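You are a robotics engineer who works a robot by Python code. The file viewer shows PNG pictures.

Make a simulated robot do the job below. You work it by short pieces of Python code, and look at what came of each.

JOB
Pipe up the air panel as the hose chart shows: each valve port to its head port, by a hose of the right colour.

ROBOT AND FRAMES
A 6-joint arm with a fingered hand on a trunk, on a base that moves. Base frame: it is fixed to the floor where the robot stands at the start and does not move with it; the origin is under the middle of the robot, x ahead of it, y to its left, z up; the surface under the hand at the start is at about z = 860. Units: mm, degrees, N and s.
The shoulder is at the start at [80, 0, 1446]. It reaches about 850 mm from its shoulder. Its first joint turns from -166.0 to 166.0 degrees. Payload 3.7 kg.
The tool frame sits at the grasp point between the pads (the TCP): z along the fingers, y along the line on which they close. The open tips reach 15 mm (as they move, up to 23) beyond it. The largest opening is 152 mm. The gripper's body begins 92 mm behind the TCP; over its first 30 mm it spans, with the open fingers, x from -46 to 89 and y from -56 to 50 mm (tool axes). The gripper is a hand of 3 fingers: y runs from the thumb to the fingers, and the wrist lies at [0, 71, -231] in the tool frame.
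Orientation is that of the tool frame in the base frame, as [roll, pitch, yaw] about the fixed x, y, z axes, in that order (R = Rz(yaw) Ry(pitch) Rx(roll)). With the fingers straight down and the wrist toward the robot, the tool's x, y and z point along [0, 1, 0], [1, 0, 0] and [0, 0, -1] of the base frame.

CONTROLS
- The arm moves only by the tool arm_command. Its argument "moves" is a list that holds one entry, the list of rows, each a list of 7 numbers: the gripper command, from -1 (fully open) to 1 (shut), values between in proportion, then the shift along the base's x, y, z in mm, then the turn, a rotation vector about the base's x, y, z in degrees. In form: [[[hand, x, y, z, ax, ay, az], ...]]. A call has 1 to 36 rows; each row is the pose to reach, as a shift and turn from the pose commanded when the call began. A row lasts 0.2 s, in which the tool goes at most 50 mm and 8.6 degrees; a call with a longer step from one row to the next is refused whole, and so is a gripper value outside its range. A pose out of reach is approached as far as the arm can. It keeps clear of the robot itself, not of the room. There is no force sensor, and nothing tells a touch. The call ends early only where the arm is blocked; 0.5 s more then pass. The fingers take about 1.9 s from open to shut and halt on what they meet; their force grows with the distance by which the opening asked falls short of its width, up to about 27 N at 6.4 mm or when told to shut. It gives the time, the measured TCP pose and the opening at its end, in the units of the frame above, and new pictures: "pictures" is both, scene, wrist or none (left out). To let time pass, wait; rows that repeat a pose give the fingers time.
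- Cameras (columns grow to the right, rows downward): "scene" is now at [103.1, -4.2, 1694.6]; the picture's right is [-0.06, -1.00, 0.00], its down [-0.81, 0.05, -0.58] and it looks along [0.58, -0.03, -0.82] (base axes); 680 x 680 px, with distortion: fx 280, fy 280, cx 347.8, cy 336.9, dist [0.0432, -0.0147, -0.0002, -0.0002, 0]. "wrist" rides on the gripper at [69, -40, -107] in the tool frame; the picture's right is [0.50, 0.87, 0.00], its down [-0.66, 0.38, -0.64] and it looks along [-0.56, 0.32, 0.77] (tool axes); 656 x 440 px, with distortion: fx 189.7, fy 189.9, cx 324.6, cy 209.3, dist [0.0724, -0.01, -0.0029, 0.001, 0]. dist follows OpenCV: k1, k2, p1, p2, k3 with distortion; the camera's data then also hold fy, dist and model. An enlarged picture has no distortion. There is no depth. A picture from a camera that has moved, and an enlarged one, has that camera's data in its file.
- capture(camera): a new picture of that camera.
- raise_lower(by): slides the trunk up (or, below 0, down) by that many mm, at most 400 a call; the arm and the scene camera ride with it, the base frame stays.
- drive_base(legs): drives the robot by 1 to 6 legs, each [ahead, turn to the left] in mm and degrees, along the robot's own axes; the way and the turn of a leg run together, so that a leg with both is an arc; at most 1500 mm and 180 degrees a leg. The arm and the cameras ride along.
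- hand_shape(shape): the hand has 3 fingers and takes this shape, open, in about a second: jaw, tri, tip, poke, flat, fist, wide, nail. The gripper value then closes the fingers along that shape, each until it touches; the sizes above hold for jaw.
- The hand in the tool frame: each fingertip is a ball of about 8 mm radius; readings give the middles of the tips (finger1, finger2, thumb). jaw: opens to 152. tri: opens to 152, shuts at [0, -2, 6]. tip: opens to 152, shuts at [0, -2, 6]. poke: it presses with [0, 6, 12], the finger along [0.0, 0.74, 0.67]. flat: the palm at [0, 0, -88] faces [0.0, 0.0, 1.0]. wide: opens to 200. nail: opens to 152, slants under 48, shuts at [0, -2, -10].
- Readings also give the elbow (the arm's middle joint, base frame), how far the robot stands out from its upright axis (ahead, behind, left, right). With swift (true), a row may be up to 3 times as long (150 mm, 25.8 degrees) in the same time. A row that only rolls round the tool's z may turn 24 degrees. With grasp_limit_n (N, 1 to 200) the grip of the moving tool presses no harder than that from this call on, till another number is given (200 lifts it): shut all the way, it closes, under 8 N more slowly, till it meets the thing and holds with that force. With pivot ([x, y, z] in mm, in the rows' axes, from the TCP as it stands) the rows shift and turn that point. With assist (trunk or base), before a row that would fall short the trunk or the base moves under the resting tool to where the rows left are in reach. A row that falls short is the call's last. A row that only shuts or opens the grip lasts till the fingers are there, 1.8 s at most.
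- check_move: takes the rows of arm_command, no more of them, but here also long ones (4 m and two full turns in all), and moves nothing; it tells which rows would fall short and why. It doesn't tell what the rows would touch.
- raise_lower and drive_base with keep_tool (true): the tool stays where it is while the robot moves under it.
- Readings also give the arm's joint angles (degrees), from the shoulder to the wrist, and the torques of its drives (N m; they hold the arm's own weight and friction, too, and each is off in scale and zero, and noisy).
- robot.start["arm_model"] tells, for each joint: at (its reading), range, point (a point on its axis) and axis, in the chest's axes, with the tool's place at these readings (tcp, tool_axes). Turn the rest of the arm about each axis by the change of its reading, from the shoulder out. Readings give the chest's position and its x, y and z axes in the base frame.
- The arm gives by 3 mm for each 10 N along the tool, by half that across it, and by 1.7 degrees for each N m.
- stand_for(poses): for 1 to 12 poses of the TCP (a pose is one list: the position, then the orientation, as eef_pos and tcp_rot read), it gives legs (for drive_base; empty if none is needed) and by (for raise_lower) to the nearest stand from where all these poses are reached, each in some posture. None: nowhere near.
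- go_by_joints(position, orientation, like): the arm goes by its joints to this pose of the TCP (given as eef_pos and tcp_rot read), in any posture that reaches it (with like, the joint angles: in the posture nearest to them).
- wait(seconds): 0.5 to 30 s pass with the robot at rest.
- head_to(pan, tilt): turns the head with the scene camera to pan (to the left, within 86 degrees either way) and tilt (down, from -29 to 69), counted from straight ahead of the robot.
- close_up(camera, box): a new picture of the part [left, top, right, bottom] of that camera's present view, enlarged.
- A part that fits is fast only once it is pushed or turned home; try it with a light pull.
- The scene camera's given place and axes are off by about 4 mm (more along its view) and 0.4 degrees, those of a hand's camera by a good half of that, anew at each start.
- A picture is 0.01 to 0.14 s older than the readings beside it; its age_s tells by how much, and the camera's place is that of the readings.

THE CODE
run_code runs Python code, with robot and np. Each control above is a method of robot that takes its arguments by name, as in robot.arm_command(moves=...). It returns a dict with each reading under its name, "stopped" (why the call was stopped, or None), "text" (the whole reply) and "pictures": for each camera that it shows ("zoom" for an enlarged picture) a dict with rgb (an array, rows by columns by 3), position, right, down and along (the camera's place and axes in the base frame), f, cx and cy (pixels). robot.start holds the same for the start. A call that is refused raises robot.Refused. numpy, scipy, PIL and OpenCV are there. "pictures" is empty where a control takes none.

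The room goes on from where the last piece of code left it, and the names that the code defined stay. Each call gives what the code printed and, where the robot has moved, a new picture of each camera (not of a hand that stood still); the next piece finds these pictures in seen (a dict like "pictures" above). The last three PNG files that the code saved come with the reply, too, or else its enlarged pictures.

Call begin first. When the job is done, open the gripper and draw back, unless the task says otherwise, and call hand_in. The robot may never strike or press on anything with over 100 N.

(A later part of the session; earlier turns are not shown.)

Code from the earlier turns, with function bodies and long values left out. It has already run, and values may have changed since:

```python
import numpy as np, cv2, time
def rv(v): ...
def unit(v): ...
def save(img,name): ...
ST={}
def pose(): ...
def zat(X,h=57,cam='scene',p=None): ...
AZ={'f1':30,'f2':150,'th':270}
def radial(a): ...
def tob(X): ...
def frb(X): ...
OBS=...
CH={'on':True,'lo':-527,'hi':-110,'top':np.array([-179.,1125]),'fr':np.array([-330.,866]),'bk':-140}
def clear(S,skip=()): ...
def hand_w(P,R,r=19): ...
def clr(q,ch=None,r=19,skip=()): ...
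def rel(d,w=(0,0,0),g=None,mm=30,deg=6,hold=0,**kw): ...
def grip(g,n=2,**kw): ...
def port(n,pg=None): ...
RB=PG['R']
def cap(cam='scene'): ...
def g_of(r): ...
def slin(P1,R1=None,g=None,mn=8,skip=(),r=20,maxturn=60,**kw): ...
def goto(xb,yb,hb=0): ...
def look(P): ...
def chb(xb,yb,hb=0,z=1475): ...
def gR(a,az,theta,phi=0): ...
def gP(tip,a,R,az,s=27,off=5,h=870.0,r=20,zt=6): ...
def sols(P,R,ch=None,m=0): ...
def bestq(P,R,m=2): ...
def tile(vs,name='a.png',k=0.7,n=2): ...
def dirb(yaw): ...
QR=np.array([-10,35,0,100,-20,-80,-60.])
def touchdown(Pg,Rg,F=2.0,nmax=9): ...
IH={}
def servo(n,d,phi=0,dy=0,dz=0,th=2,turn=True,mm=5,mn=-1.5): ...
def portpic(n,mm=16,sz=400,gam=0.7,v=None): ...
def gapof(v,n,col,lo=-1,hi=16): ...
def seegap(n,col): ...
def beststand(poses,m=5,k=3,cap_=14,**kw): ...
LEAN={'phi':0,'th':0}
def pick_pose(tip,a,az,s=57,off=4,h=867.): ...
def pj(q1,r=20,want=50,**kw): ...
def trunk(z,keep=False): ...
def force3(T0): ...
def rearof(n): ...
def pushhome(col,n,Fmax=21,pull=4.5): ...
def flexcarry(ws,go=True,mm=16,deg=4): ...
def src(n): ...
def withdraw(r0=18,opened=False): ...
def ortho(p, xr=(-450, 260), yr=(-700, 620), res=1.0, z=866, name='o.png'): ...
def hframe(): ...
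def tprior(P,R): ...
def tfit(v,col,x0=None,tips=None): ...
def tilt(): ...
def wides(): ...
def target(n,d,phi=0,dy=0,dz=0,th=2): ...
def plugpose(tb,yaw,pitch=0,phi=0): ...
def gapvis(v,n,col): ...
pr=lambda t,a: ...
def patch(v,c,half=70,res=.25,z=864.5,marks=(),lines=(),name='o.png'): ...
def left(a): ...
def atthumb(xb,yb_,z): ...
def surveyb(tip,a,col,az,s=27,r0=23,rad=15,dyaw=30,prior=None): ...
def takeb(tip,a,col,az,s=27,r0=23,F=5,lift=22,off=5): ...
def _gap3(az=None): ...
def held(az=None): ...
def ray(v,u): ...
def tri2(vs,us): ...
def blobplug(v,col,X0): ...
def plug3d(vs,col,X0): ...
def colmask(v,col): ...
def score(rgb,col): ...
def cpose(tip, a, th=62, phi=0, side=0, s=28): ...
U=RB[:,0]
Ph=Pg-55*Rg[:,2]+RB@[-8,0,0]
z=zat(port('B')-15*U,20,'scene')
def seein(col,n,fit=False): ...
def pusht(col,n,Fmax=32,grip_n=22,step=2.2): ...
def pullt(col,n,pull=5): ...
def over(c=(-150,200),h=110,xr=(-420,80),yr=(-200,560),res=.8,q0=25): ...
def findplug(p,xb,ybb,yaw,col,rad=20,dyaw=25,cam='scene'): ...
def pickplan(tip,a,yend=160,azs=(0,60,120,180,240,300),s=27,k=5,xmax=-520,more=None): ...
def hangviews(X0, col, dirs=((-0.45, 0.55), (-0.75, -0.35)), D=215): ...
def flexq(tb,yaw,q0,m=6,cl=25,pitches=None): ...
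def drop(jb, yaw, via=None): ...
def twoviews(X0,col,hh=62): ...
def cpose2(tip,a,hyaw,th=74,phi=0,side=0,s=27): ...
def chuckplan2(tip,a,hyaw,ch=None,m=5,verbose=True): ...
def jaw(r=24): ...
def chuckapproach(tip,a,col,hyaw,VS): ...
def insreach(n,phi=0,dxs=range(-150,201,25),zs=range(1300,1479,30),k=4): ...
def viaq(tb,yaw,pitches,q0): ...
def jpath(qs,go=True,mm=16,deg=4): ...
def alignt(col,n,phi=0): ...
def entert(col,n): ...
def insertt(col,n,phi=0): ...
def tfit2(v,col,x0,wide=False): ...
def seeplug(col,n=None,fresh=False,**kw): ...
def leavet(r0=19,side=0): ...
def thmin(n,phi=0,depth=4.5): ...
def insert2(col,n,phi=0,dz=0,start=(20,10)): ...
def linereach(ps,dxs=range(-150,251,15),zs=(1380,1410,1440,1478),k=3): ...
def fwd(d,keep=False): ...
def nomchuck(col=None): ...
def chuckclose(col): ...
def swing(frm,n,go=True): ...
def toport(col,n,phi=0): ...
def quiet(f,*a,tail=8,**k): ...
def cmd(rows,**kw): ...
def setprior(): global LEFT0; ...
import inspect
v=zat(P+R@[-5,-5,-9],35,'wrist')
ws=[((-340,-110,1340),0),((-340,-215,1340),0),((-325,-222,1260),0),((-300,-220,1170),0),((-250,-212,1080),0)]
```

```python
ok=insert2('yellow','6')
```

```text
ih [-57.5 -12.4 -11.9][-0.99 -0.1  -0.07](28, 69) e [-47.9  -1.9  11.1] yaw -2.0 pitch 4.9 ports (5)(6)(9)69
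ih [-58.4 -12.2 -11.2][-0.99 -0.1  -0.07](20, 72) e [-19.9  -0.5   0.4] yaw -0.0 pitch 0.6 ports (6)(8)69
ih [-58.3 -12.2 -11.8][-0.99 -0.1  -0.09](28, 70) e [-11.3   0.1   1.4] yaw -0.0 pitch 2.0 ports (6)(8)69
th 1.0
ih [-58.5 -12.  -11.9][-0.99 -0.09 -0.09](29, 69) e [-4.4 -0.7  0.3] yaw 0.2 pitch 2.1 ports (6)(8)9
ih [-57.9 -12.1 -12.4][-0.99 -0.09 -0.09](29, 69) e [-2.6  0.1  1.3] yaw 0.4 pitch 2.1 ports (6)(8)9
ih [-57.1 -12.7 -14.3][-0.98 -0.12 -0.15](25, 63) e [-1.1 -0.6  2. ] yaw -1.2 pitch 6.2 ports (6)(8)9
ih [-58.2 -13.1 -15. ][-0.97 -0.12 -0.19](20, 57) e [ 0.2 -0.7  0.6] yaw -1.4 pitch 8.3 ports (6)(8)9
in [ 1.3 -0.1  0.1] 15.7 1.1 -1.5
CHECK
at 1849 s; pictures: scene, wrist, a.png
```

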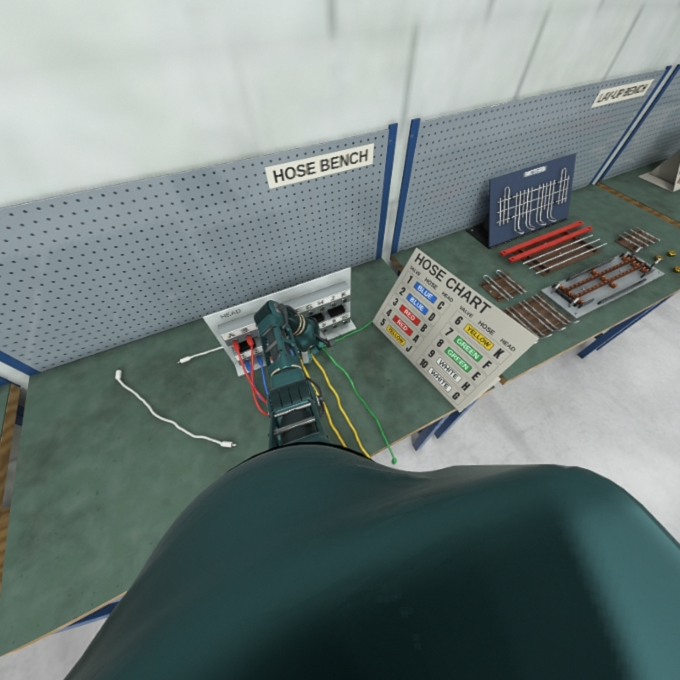

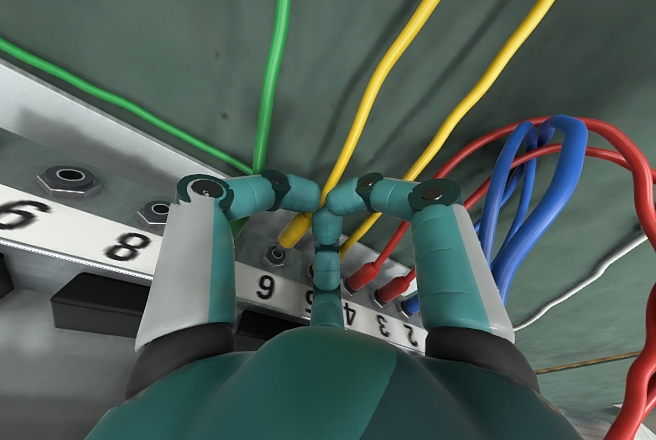

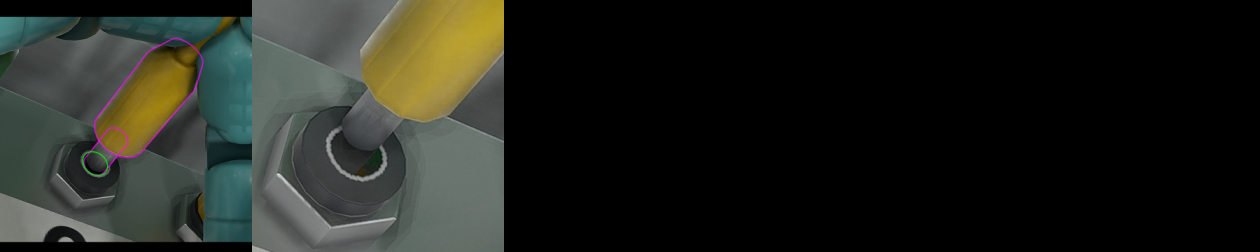

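```python
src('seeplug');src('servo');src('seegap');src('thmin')
rel(-9*U,mm=3,hold=2);seeplug('yellow','6');tile([IH['im'],portpic('6',v=IH['v'],sz=360)],k=1)
```

```text
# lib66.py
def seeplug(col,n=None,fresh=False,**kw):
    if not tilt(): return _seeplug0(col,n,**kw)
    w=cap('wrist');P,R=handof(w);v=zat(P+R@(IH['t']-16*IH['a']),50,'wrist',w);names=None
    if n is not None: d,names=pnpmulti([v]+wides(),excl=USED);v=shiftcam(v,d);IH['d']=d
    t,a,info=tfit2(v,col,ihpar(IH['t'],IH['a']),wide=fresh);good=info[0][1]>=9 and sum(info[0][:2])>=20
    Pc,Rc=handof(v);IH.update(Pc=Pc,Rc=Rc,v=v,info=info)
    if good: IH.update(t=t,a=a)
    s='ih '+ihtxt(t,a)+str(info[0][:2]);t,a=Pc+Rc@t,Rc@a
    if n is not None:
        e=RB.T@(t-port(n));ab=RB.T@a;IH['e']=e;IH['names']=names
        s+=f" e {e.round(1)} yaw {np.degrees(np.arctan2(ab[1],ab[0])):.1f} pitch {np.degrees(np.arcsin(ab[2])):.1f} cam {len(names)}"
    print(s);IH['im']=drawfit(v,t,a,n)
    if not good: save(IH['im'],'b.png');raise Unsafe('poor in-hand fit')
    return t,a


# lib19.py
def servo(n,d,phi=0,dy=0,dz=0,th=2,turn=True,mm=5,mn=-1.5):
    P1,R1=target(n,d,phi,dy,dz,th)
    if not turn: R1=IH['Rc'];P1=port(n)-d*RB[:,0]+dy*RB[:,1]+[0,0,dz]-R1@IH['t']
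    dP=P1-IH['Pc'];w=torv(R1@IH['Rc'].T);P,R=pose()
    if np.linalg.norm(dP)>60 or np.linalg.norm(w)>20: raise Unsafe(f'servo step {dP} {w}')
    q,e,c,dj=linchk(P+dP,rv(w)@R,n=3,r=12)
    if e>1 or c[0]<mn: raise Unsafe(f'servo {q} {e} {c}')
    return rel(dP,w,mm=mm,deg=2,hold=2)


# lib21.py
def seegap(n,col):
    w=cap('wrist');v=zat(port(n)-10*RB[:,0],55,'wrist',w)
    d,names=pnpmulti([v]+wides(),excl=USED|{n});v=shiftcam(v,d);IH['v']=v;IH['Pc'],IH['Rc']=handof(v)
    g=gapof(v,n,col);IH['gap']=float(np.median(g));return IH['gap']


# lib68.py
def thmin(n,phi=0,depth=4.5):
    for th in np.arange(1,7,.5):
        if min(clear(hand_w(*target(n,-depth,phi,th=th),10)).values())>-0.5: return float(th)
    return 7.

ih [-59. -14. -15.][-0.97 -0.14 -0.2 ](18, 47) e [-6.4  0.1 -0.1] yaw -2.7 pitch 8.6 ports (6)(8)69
at 1850 s; pictures: scene, wrist, a.png
```

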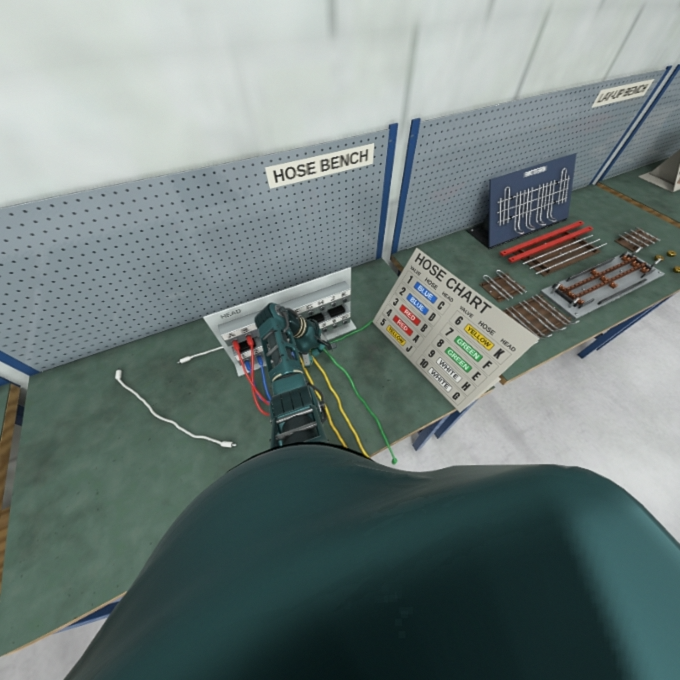

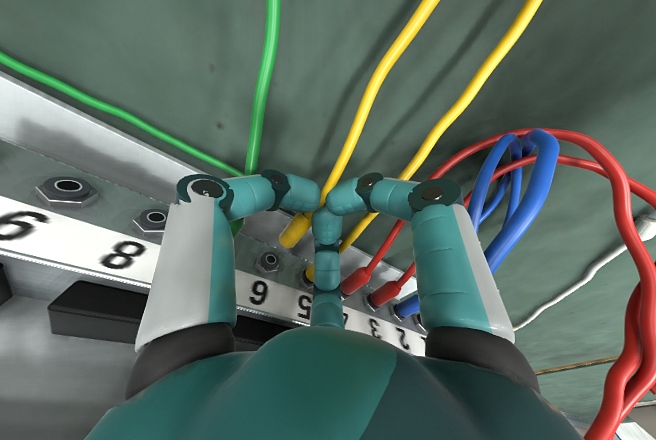

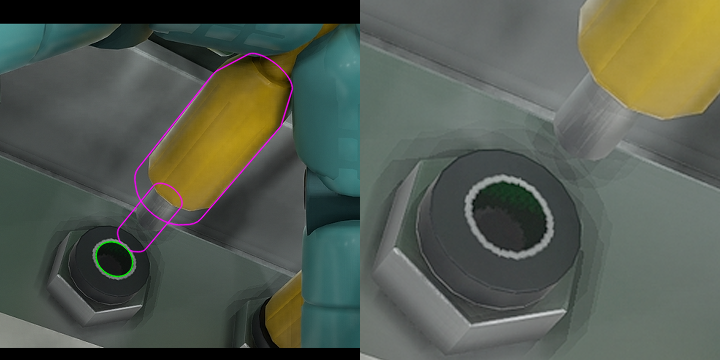

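```python
print(ST['fingertips'],ST['grip_width'])
IH['t']=np.array([-53.5,-12,-12.]);IH['a']=unit([-.99,-.1,-.08])
seeplug('yellow','6',wins=(4,3,2,1.2,.8,.6));im1=IH['im']
seeplug('yellow','6');tile([im1,IH['im']],k=1)
```

```text
[[6.8, 3.7, -8.8], [-5.7, 3.1, -11.4], [-0.3, -15.3, -9.8]] 4.9
ih [-58.5 -11.7  -9.9][-0.99 -0.08 -0.06](23, 68) e [-7.3  2.3 -5.2] yaw 0.9 pitch 0.6 ports (6)(8)69
ih [-58.5 -11.7  -9.9][-0.99 -0.08 -0.06](22, 67) e [-7.3  2.3 -5.2] yaw 0.9 pitch 0.6 ports (6)(8)69
at 1850 s; pictures: a.png
```

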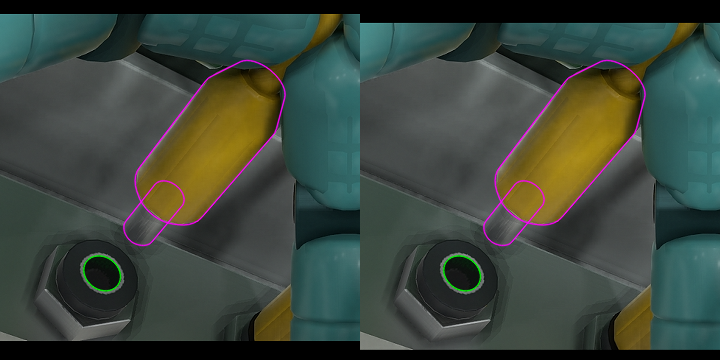

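```python
ims=[]
for d in (7,4,1.8,.6):
    servo('6',d,turn=False,mm=2);seeplug('yellow','6',wins=(3,2,1.2,.8,.6));ims.append(IH['im']);print(ST['fingertips'],ST['grip_width'])
tile(ims,k=.8,n=4)
```

```text
ih [-58.3 -12.  -10.4][-0.99 -0.09 -0.07](27, 65) e [-6.5 -0.3  0.8] yaw 0.3 pitch 1.1 ports (6)(8)9
[[6.8, 3.7, -8.8], [-5.7, 3.1, -11.4], [-0.3, -15.3, -9.8]] 4.0
ih [-58.3 -12.  -10.5][-0.99 -0.09 -0.07](28, 66) e [-4.4 -0.2  0.6] yaw 0.3 pitch 1.3 ports (6)(8)9
[[6.8, 3.7, -8.8], [-5.7, 3.1, -11.4], [-0.3, -15.3, -9.8]] 4.0
ih [-57.9 -12.  -10.9][-0.99 -0.09 -0.07](26, 70) e [-2.  -0.4 -0. ] yaw 0.6 pitch 1.1 ports (6)(8)9
[[6.8, 3.7, -8.8], [-5.7, 3.1, -11.4], [-0.3, -15.3, -9.8]] 4.0
ih [-57.7 -12.6 -12.8][-0.99 -0.1  -0.12](24, 57) e [-0.7 -0.5  1.6] yaw -0.4 pitch 4.2 ports (6)(8)9
[[6.8, 3.7, -8.8], [-5.7, 3.1, -11.4], [-0.3, -15.3, -9.8]] 4.0
at 1854 s; pictures: scene, wrist, a.png
```

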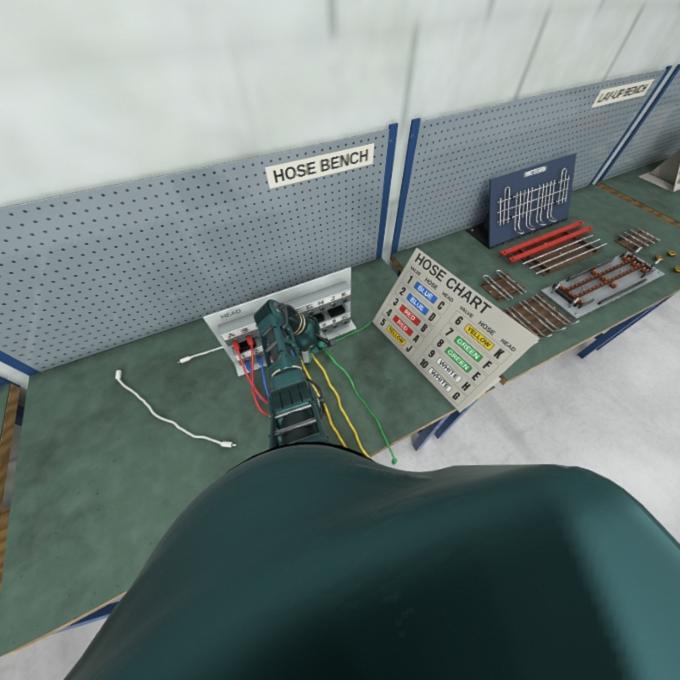

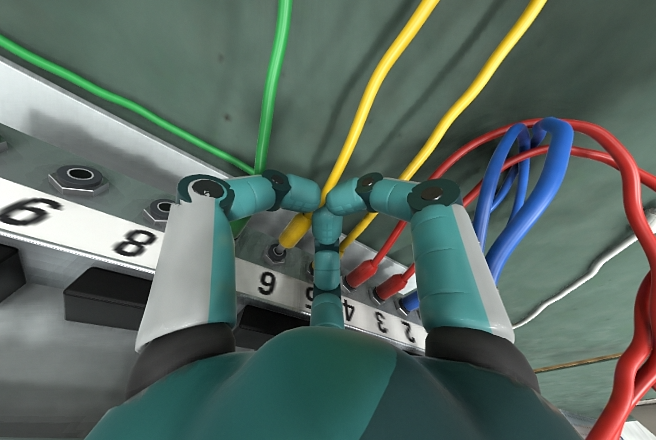

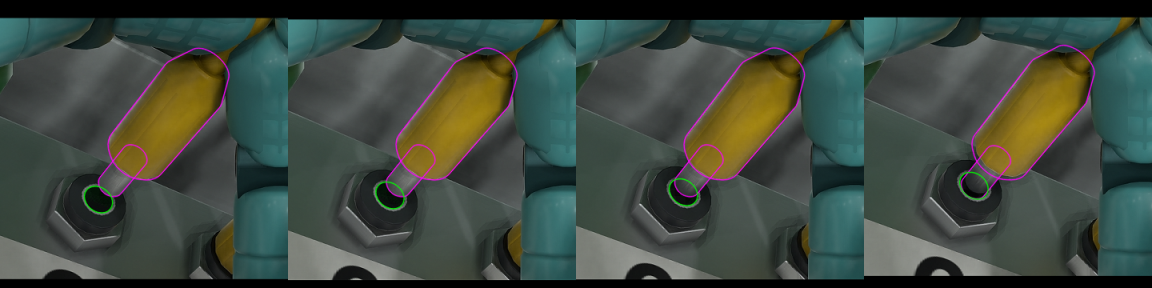

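```python
code='''
def feed(col,n,dz=0,th=1):
    U=RB[:,0];ims=[];IH['R0']=IH['Rc'];good=False
    for i in range(7):
        e=RB.T@(IH['Pc']+IH['Rc']@IH['t']-port(n));cor=np.clip(-0.6*(e[1:]-[0,dz]),-1,1) if i<2 else np.clip(-0.5*rearof(n)[1:],-1.5,1.5)
        rel(RB@np.r_[1.7,cor],hold=2);g=seegap(n,col);e=RB.T@(IH['Pc']+IH['Rc']@IH['t']-port(n));f=force3(IH['T0'])[0];gs=gapof(IH['v'],n,col)
        print('in',e.round(1),round(g,1),round(np.ptp(gs[1:-1]),1),round(f,1))
        if i in (0,2): ims.append(portpic(n,v=IH['v'],sz=360))
        if g<8.7 and abs(11.7-e[0]-g)<3.5 and np.ptp(gs[1:-1])<2.0: good=True;break
        if f<-7 or abs(11.7-e[0]-g)>4.5 or (g>11 and f<-3.5): break
    ims.append(portpic(n,v=IH['v'],sz=360));ok=None
    if good:
        IH['R0']=rv(-RB[:,1]*max(0,min(5,-np.degrees(np.arcsin(IH['a'][2]))+2-th)))@IH['R0']
        im2,ok=pushhome(col,n);ims+=im2[-1:]
    return ims,ok
def insert3(col,n,phi=0,dz=0,start=(20,10)):
    seeplug(col,n)
    for d in start: th=thmin(n,phi);servo(n,d,phi,th=th,mm=6,dz=dz+.1*d);seeplug(col,n)
    print('th',th);ts=[]
    for d in (7,4.5):
        servo(n,d,turn=False,mm=2,dz=dz);seeplug(col,n,wins=(2,1.2,.8,.6));ts.append(np.r_[IH['t'],IH['a']])
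    im=IH['im'];m=np.mean(ts,0);IH['t'],IH['a']=m[:3],unit(m[3:])
    if np.abs(ts[0]-ts[1])[:3].max()>1.3: tile([im]);print('fit unsteady');return
    for d in (2.2,.6):
        servo(n,d,turn=False,mm=2,dz=dz);seegap(n,col)
        if d==2.2: IH['T0']=np.array(ST['joint torques'])
    ims,ok=feed(col,n,dz,th);tile([im]+ims,k=.7,n=5);print({True:'SEATED',False:'PART WAY',None:'CHECK'}[ok]);return ok
'''
open('lib80.py','w').write(code);exec(code)
IH['t']=np.array([-58.2,-12,-10.5]);IH['a']=unit([-.99,-.09,-.07])
print(RB.T@(IH['Pc']+IH['Rc']@IH['t']-port('6')))
servo('6',.8,turn=False,mm=2);seegap('6','yellow');print(RB.T@(IH['Pc']+IH['Rc']@IH['t']-port('6')));IH['T0']=np.array(ST['joint torques'])
ims,ok=feed('yellow','6');tile(ims,k=.7,n=5);print(ok)
```

```text
[-0.36  0.19 -0.7 ]
[-0.35  0.18  0.13]
in [ 0.4 -0.4 -0.4] 12.1 0.6 -0.7
in [2.3 0.  0.6] 10.4 0.5 -0.8
in [3.3 0.6 0.5] 9.9 0.6 -2.5
in [4.4 0.5 0.6] 9.0 0.3 -3.6
in [ 5.6 -0.   0.2] 8.2 0.4 -5.0
push F/gap -6/6.0 -8/5.1 -11/4.6 -13/4.0 -12/-0.3 -14/-0.3 clear 0.3 side [0.2 1.3] w 3.5
pull F/gap -10/-0.6 -8/-0.6 -3/-0.7 2/-0.5 5/-0.6
True
at 1869 s; pictures: scene, wrist, a.png
```

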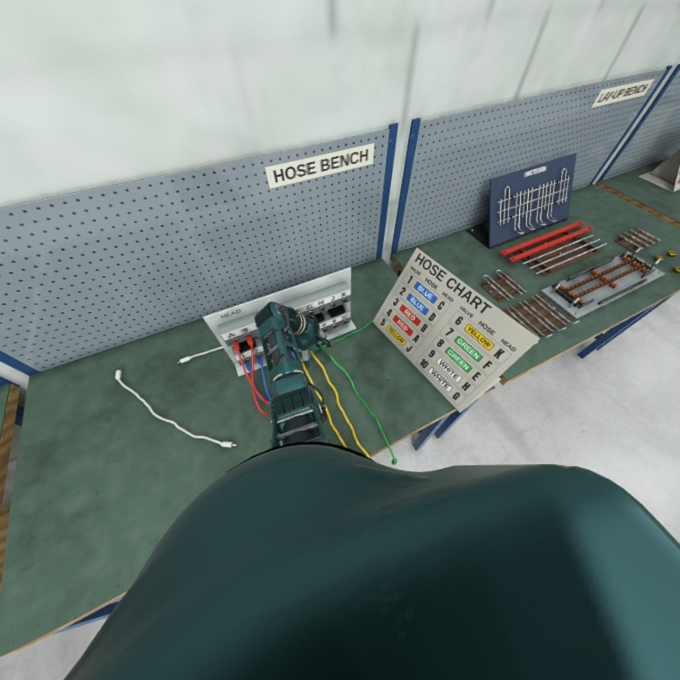

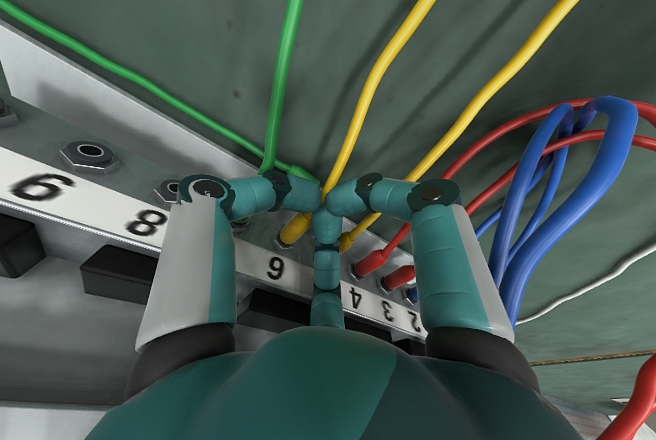

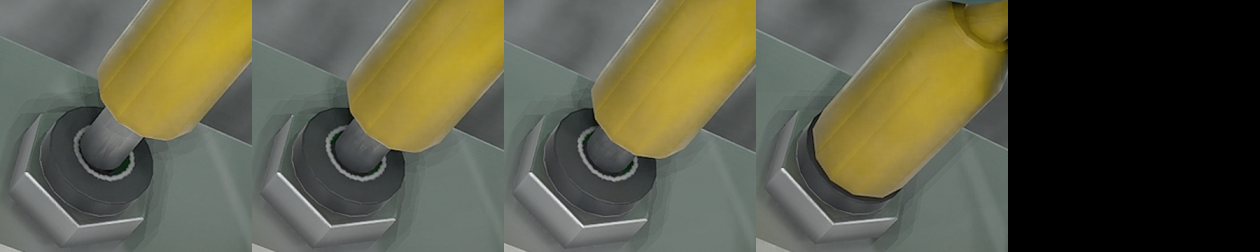

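```python
withdraw()
trunk(1478);pj(QR,r=18)
fwd(-130)
q=QR.copy();q[0]=-45;pj(q,r=18)
look(frb([-150,-380,870]));z=zat(frb([-150,-380,870]),420,p=cap('scene'))
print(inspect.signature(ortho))
ortho(z,(-470,120),(-760,-100),res=.7) if False else None
save(z['rgb'],'a.png')
```

```text
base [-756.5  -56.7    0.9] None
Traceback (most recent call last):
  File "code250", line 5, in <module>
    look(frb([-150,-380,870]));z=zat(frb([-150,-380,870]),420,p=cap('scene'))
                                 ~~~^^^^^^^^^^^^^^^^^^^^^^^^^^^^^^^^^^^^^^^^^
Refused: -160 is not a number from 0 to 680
at 1884 s; pictures: scene, wrist
```

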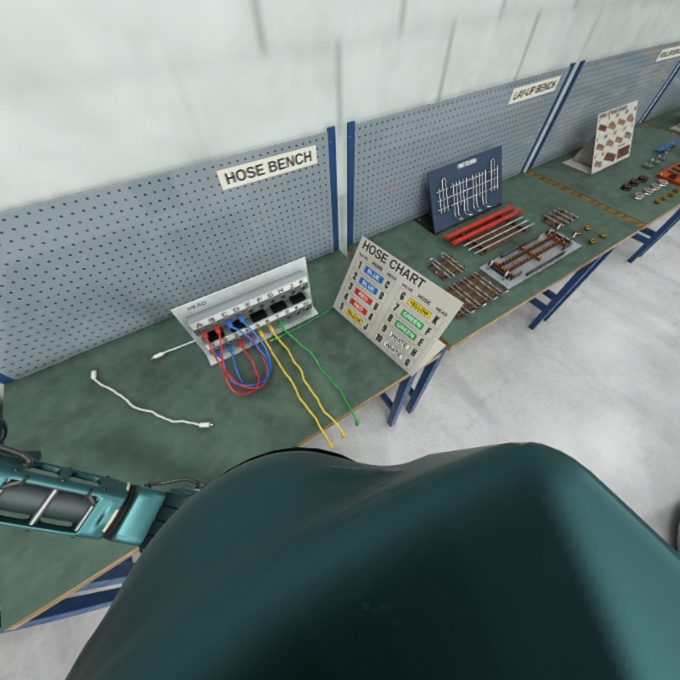

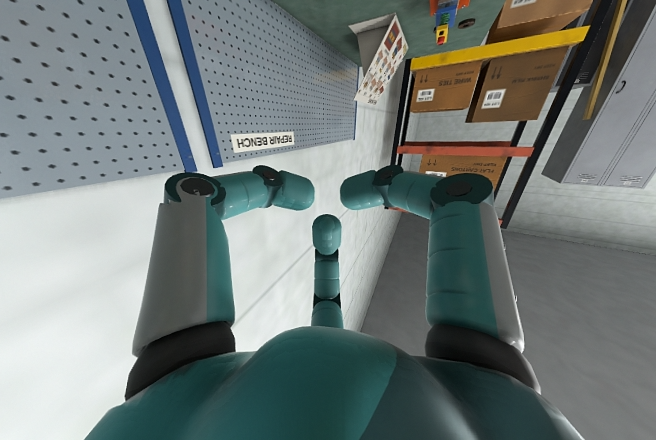

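```python
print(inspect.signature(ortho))
z=zat(frb([-150,-380,870]),110,p=cap('scene'))
ortho((-470,150),(-760,-100),.7,p=z) if False else None
save(z['rgb'],'a.png')
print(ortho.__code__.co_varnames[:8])
```

```text
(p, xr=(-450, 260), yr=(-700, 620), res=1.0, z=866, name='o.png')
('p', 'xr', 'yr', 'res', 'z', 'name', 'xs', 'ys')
at 1884 s; pictures: a.png
```

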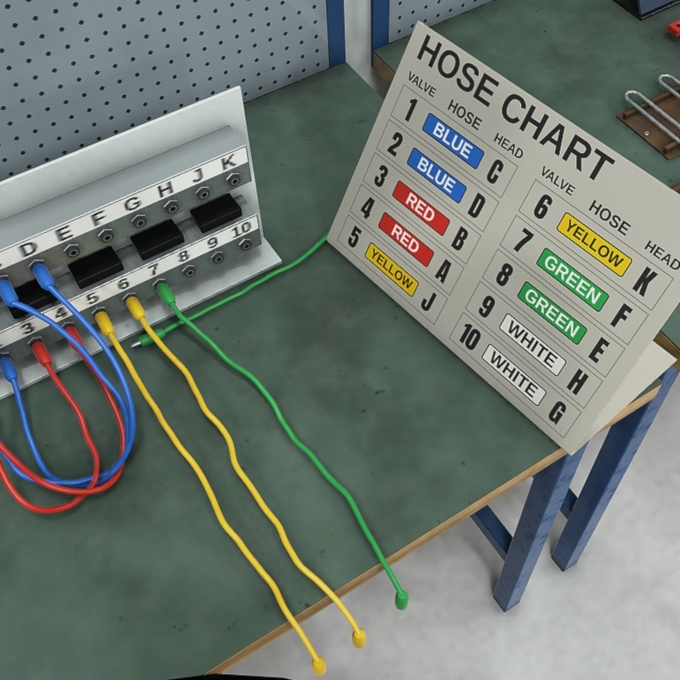

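```python
ortho(z,(-470,200),(-760,-100),.8)
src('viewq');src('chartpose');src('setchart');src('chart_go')
```

```text
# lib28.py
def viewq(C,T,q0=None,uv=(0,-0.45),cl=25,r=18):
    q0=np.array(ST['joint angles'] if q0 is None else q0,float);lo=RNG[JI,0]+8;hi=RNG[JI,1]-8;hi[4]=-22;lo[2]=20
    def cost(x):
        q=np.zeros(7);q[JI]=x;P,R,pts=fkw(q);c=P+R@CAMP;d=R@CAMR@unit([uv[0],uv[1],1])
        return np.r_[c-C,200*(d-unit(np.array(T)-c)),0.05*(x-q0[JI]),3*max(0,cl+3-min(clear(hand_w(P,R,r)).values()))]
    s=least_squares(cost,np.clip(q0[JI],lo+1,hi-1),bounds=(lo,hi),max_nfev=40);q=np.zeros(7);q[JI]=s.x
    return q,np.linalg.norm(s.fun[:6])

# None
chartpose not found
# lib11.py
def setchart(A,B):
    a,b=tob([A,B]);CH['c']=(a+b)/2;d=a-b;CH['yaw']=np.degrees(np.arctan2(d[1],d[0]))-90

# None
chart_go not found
at 1884 s; pictures: o.png
```

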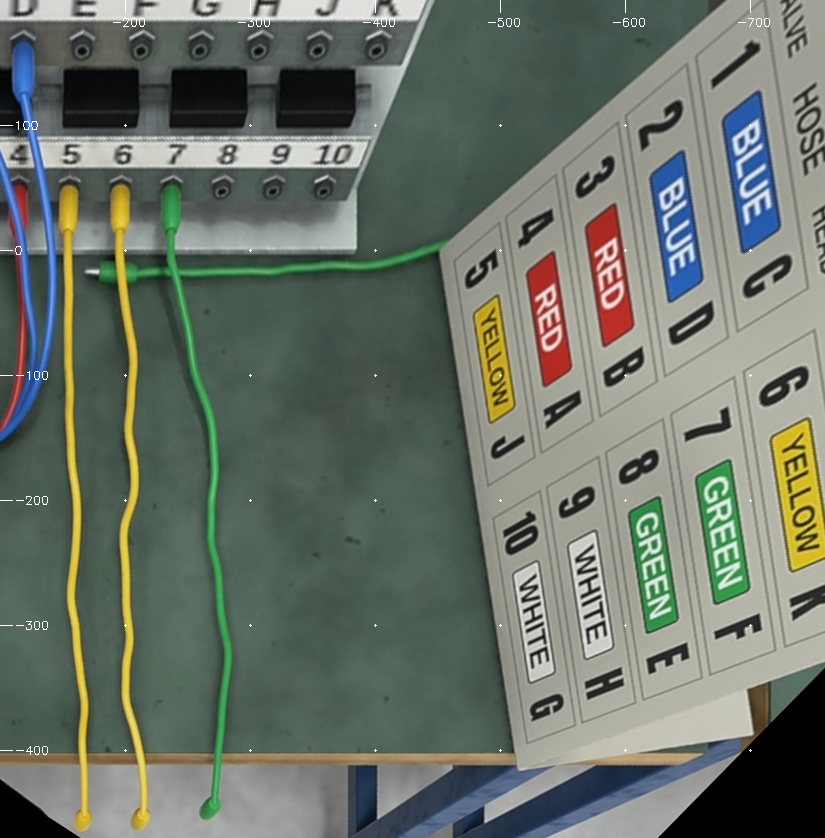

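```python
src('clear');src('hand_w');print(CH,LEAN)
for yy,xx in ((-385,-13),(-400,-11),(-415,-7),(-430,-2)):
    for yaw in (100,-80):
        for az in (0,60,120,180,240,300):
            a_=dirb(yaw);X=frb([xx,yy,867]);P,R=pick_pose(X+57*a_,a_,az,57)
            c=min((clear(hand_w(P+[0,0,u],R,16)) for u in (0,25,50)),key=lambda d:min(v for k,v in d.items() if k!='table'))
            k=min((v,k) for k,v in c.items() if k!='table')
            if k[0]>0: print(yy,yaw,az,np.round(k[0],1),k[1])
```

```text
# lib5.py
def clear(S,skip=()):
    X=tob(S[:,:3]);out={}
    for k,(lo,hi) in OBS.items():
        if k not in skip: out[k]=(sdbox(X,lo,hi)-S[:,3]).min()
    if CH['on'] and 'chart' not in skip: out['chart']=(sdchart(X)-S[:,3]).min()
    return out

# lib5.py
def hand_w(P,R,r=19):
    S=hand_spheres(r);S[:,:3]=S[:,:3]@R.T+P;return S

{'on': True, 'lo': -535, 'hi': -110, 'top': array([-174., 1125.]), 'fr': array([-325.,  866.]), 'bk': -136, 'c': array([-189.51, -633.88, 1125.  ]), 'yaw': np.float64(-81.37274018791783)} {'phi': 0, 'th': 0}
at 1884 s; pictures: none, as the robot has not moved
```

```python
print(OBS);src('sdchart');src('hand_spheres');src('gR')
for yy,xx in ((-330,-15),(-385,-13),(-400,-11),(-415,-7),(-430,-2)):
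    o=[]
    for yaw in (100,-80):
        for az in (0,60,120,180,240,300):
            a_=dirb(yaw);X=frb([xx,yy,867]);P,R=pick_pose(X+57*a_,a_,az,57)
            c=min((clear(hand_w(P+[0,0,u],R,16)) for u in (0,25,50)),key=lambda d:min(v for k,v in d.items() if k!='table'))
            k=min((round(v,1),k) for k,v in c.items() if k!='table');o.append((k,yaw,az))
    print(yy,sorted(o)[-3:])
```

```text
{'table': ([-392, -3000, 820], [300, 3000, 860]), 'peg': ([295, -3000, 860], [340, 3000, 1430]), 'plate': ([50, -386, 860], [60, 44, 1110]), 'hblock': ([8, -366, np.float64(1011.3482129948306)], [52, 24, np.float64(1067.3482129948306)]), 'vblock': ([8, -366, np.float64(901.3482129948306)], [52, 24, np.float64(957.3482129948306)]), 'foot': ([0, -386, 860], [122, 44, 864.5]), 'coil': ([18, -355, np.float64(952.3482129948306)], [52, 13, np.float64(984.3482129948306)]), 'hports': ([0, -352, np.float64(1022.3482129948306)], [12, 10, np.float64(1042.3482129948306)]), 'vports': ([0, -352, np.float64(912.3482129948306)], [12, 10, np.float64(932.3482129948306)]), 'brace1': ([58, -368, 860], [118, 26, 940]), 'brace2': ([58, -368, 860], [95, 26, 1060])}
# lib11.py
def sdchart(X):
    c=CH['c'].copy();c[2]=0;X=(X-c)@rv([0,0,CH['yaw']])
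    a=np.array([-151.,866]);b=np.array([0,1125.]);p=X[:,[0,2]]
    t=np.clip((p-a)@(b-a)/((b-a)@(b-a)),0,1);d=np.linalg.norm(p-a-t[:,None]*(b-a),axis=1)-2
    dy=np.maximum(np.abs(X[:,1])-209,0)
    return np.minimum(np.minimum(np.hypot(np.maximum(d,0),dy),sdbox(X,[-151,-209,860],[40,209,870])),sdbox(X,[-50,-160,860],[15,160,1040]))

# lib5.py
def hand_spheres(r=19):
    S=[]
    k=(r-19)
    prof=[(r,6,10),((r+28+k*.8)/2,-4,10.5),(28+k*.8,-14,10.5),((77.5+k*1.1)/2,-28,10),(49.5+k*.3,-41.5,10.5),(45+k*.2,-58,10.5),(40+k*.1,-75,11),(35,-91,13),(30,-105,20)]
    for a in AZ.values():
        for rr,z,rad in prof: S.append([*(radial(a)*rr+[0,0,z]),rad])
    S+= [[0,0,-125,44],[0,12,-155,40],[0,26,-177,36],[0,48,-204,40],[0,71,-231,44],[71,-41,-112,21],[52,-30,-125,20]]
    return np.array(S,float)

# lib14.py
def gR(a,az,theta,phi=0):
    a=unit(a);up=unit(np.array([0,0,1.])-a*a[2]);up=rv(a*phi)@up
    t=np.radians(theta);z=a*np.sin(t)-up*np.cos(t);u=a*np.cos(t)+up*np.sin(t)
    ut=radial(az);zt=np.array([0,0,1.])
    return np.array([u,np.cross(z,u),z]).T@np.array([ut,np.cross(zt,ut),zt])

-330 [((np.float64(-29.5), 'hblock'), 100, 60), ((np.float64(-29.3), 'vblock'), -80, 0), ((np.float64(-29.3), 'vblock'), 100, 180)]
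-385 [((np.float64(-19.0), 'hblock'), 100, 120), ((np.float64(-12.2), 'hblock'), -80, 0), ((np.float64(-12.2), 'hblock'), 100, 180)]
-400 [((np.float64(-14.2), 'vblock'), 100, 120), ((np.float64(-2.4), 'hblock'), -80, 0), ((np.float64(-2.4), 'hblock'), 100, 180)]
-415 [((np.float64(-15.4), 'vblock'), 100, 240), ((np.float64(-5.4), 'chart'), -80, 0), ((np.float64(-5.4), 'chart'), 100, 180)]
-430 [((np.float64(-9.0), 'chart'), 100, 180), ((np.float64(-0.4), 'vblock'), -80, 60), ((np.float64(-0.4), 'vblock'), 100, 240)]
at 1884 s; pictures: none, as the robot has not moved
```

```python
hx=lambda y:np.interp(-y,[330,385,400,415,430,450],[-15,-13,-11,-7,-2,4])
o=[]
for yy in range(-380,-441,-5):
    for az in (60,120,180,240,0,300):
        for dyw in (-20,-10,0,10,20):
            for phi in (-8,-4,0,4,8):
                for th in (-8,-4,0,4,8):
                    a_=dirb(100+dyw);X=frb([hx(yy),yy,867]);R=gR(a_,az,th,phi);P=gP(X+57*a_,a_,R,az,s=57,r=12,h=867,zt=-10,off=4)
                    c=clear(hand_w(P,R,16),skip=('table','peg','brace1','brace2'));c2=clear(hand_w(P+[0,0,25]-8*U,R,16),skip=('table','peg','brace1','brace2','foot'))
                    k=min(min((round(v,1),k) for k,v in c.items()),min((round(v,1),k) for k,v in c2.items()));o.append((k,yy,az,dyw,phi,th))
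o.sort(key=lambda x:-(min(x[0][0],9)-.25*abs(x[4])-.25*abs(x[5])-.08*abs(x[3])))
for x in o[:12]: print(x)
```

```text
((np.float64(8.1), 'chart'), -405, 180, -10, -4, 0)
((np.float64(9.0), 'foot'), -400, 180, -20, -8, 0)
((np.float64(9.1), 'chart'), -405, 180, -20, -8, 0)
((np.float64(6.1), 'chart'), -435, 240, -10, 0, 0)
((np.float64(6.3), 'chart'), -435, 240, 0, 0, 4)
((np.float64(6.3), 'chart'), -435, 0, 0, 0, 4)
((np.float64(9.5), 'chart'), -405, 180, -10, -8, -4)
((np.float64(7.0), 'vblock'), -430, 240, -10, 0, 4)
((np.float64(7.0), 'vblock'), -430, 0, -10, 0, 4)
((np.float64(6.8), 'chart'), -435, 240, -10, 0, -4)
((np.float64(7.7), 'chart'), -405, 180, -10, -8, 0)
((np.float64(6.6), 'foot'), -400, 180, -10, -4, 0)
at 1884 s; pictures: none, as the robot has not moved
```

```python
def midpose(xb,ybb,yaw=92,phi=-4,z=867):
    a_=dirb(yaw);X=frb([xb,ybb,z]);R=gR(a_,180,0,phi);return gP(X+57*a_,a_,R,180,s=57,r=12,h=z,zt=-10,off=4),R
P,R=midpose(-10,-405)
ps=[(P,R),(P+[0,0,60]-30*U,R),(P+[0,0,15]-290*U,R)]
for s in beststand(ps,k=10,xs=range(-680,-599,20),ys=range(-520,-100,40)):
    ch=chb(s[0],s[1],0,s[2]);print(s,[clr(sols(*p_,ch,3)[0],ch,16)[0].round() for p_ in ps])
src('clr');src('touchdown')
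```

```text
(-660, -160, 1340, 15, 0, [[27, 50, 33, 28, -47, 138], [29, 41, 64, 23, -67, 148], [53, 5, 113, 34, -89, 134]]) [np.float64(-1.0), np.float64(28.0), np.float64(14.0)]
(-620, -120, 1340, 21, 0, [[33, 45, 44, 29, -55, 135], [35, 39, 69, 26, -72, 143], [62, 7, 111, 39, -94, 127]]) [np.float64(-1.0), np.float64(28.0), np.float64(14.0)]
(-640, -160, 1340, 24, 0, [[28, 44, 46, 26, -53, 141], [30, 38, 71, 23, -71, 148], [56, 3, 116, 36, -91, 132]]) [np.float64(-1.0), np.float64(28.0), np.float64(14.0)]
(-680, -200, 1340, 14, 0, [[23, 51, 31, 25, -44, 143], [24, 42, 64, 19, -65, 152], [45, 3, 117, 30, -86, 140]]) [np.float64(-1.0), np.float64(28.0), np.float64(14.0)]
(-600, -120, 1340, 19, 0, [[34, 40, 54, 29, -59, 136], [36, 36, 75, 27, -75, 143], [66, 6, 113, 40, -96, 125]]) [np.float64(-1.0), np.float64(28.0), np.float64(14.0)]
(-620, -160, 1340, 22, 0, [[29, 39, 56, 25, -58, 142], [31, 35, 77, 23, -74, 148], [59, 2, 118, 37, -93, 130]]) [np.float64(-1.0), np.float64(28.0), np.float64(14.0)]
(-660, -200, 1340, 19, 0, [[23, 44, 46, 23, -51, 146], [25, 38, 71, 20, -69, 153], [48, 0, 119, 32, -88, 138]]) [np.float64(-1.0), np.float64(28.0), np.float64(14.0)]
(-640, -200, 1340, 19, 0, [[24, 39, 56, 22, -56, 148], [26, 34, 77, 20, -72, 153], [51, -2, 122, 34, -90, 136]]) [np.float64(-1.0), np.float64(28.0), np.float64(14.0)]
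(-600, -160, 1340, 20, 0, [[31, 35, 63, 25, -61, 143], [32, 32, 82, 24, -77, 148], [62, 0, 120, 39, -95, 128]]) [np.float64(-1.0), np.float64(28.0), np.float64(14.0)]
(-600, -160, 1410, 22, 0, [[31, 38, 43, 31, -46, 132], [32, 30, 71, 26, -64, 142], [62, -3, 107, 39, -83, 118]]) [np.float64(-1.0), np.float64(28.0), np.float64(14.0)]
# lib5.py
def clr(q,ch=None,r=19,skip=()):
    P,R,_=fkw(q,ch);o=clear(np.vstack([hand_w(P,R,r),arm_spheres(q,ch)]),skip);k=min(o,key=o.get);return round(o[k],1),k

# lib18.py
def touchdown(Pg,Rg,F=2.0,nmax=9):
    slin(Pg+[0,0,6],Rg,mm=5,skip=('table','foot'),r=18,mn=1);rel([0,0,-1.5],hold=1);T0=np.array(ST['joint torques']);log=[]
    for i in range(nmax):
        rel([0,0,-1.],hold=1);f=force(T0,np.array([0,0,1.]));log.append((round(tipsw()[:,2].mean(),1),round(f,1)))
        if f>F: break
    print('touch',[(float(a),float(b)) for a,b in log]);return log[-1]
at 1884 s; pictures: none, as the robot has not moved
```

```python
pj(QR,r=18);goto(-645,-160,0);trunk(1345)
P,R=midpose(-10,-405)
Ph=P+[0,0,150]-90*U
pj(bestq(Ph,R),r=16,g=g_of(16))
slin(P+[0,0,55]-25*U,R,r=16,mm=15,hold=2)
w=cap('wrist');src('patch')
v=zat(frb([-10,-405,866]),110,'wrist')
patch(v,[-10,-405,866],80,res=.3,marks=[(P+R@(radial(k)*16),8) for k in AZ.values()])
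```

```text
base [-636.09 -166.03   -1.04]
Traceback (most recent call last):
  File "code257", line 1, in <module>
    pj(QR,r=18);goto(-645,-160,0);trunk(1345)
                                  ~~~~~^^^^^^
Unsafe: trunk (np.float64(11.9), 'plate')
at 1893 s; pictures: scene, wrist
```

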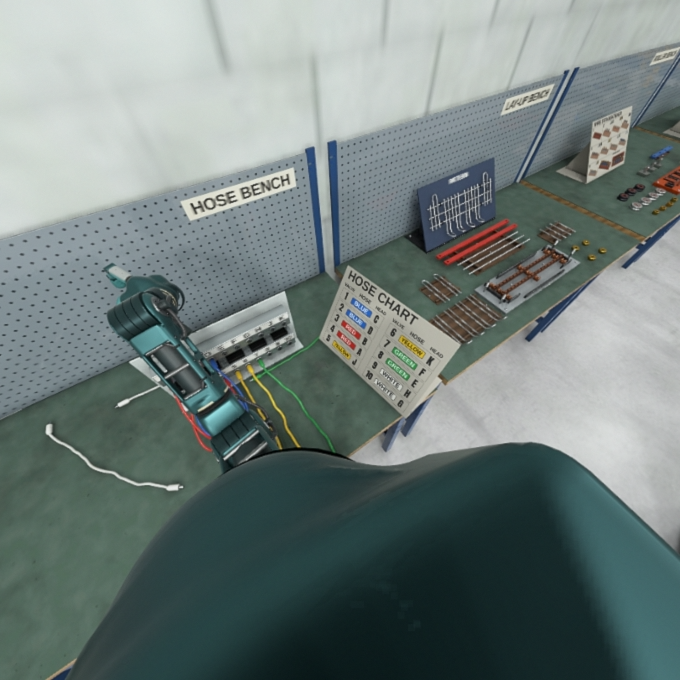

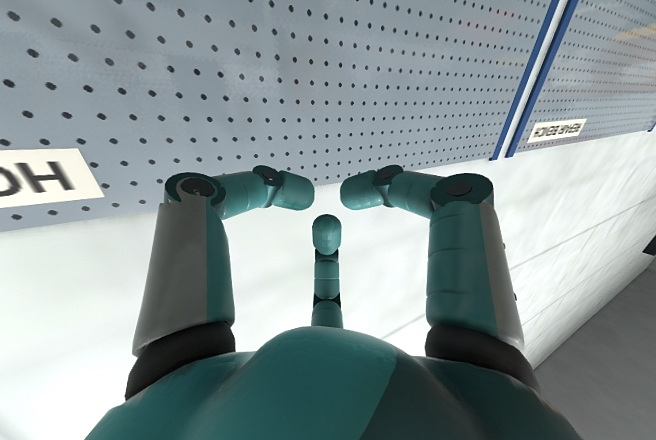

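```python
P,R=midpose(-10,-405)
Ph=P+[0,0,190]-130*U+25*RB[:,1]
q=bestq(Ph,R);print(q.round(),clr(q,r=16))
pj(q,r=16,g=g_of(16))
slin(Ph-[0,0,70],R,r=16,mm=20)
trunk(1345,keep=True)
slin(P+[0,0,55]-25*U,R,r=16,mm=15,hold=2)
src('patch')
v=zat(frb([-10,-405,866]),110,'wrist')
patch(v,[-10,-405,866],80,res=.3,marks=[(P+R@(radial(k)*16),8) for k in AZ.values()])
```

```text
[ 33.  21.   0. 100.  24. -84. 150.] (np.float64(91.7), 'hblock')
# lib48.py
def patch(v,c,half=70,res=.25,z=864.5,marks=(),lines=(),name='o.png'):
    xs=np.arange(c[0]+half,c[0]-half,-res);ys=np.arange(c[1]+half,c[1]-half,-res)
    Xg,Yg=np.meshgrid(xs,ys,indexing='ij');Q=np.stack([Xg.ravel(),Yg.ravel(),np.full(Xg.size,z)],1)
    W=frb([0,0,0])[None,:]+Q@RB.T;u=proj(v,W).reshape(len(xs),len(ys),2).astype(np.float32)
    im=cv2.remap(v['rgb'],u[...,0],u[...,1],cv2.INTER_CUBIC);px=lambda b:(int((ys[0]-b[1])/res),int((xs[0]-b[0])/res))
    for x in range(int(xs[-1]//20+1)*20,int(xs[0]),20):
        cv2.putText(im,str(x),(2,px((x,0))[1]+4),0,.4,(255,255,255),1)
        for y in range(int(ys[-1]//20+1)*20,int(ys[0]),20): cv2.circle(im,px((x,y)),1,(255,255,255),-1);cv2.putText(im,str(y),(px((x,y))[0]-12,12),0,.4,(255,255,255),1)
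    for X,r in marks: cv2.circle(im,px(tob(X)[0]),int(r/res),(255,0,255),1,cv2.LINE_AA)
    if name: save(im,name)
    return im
at 1909 s; pictures: scene, wrist, o.png
```

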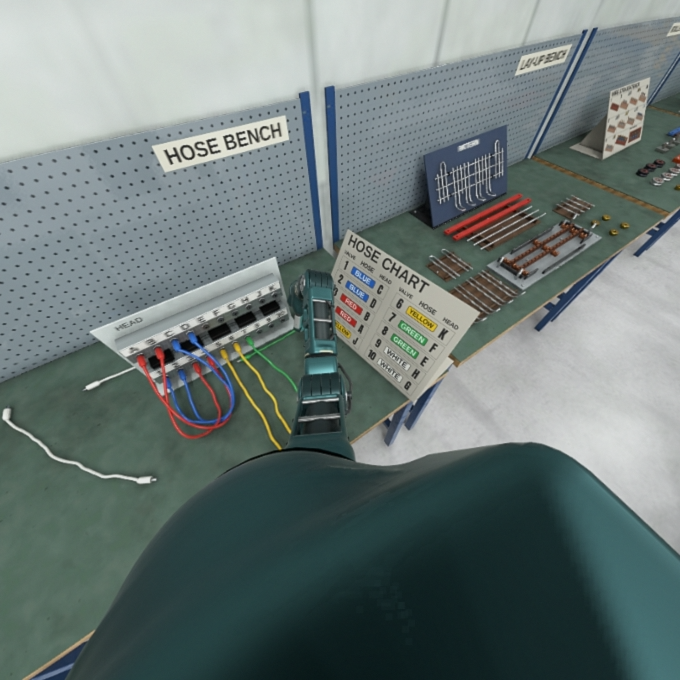

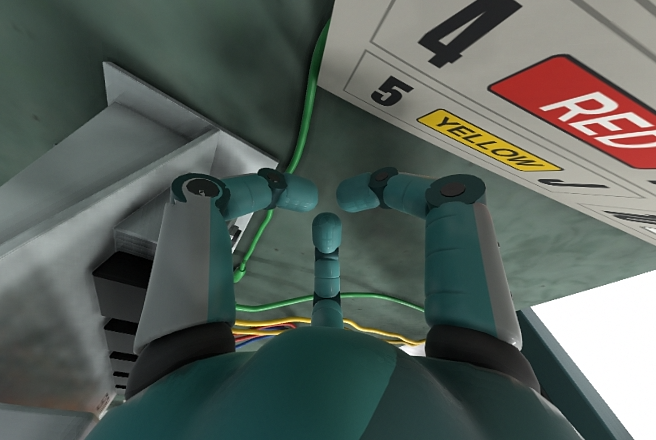

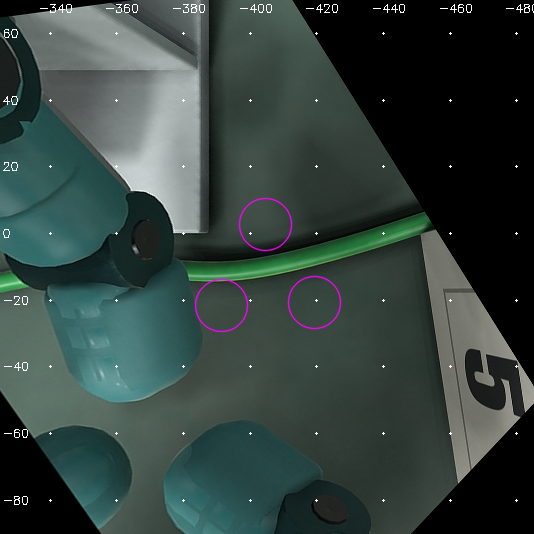

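```python
P,R=midpose(-10.5,-405,yaw=94)
print({k:round(v,1) for k,v in clear(hand_w(P,R,19)).items() if v<30})
slin(P+[0,0,22],R,g=g_of(19),r=19,mm=6,mn=1,skip=('table',));touchdown(P,R)
w0=cap('wrist');r=grip(1,n=2,grasp_limit_n=5);print(r['fingertips'],r['grip_width'])
rel([0,0,10],mm=3.4);grip(1,n=1,grasp_limit_n=9);print(ST['fingertips'],ST['grip_width'])
tile([w0['rgb']],k=1)
```

```text
{'table': np.float64(-1.2), 'plate': np.float64(7.8), 'hblock': np.float64(14.0), 'vblock': np.float64(12.0), 'foot': np.float64(10.2), 'coil': np.float64(21.0), 'hports': np.float64(26.8), 'brace1': np.float64(27.5), 'brace2': np.float64(27.5), 'chart': np.float64(4.1)}
touch [(869.3, 0.5), (868.8, 0.9), (868.2, 3.4)]
[[7.9, 4.1, -8.9], [-9.3, 4.9, -10.2], [-0.8, -10.8, -8.8]] 3.1
[[7.9, 4.1, -8.9], [-9.3, 4.9, -10.2], [-0.8, -10.8, -8.8]] 2.2
at 1917 s; pictures: scene, wrist, a.png
```

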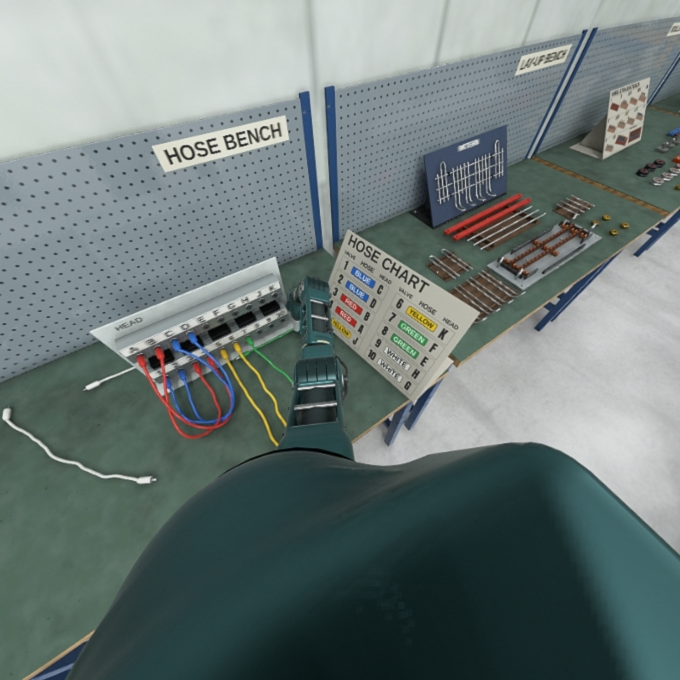

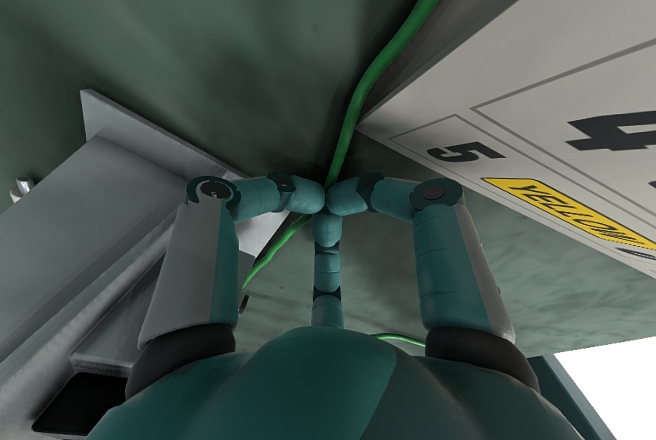

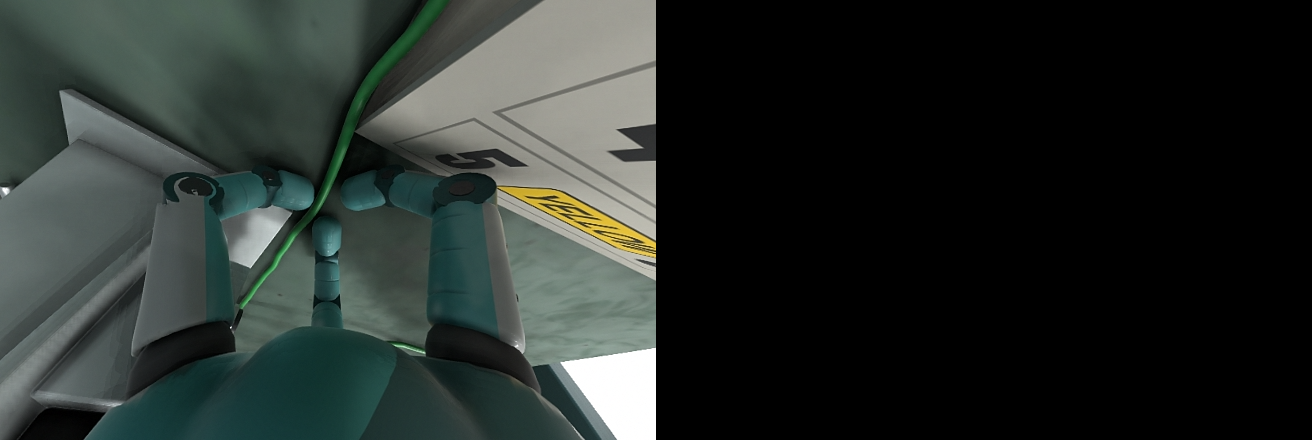

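```python
P,R=pose();slin(P+RB@[-30,8,8],R,r=12,mm=6,mn=1,skip=('table',),hold=2);print(ST['fingertips'],ST['grip_width'])
```

```text
[[7.9, 4.1, -8.9], [-7.5, 5.8, -9.7], [-0.8, -10.8, -8.8]] 2.2
at 1919 s; pictures: scene, wrist
```

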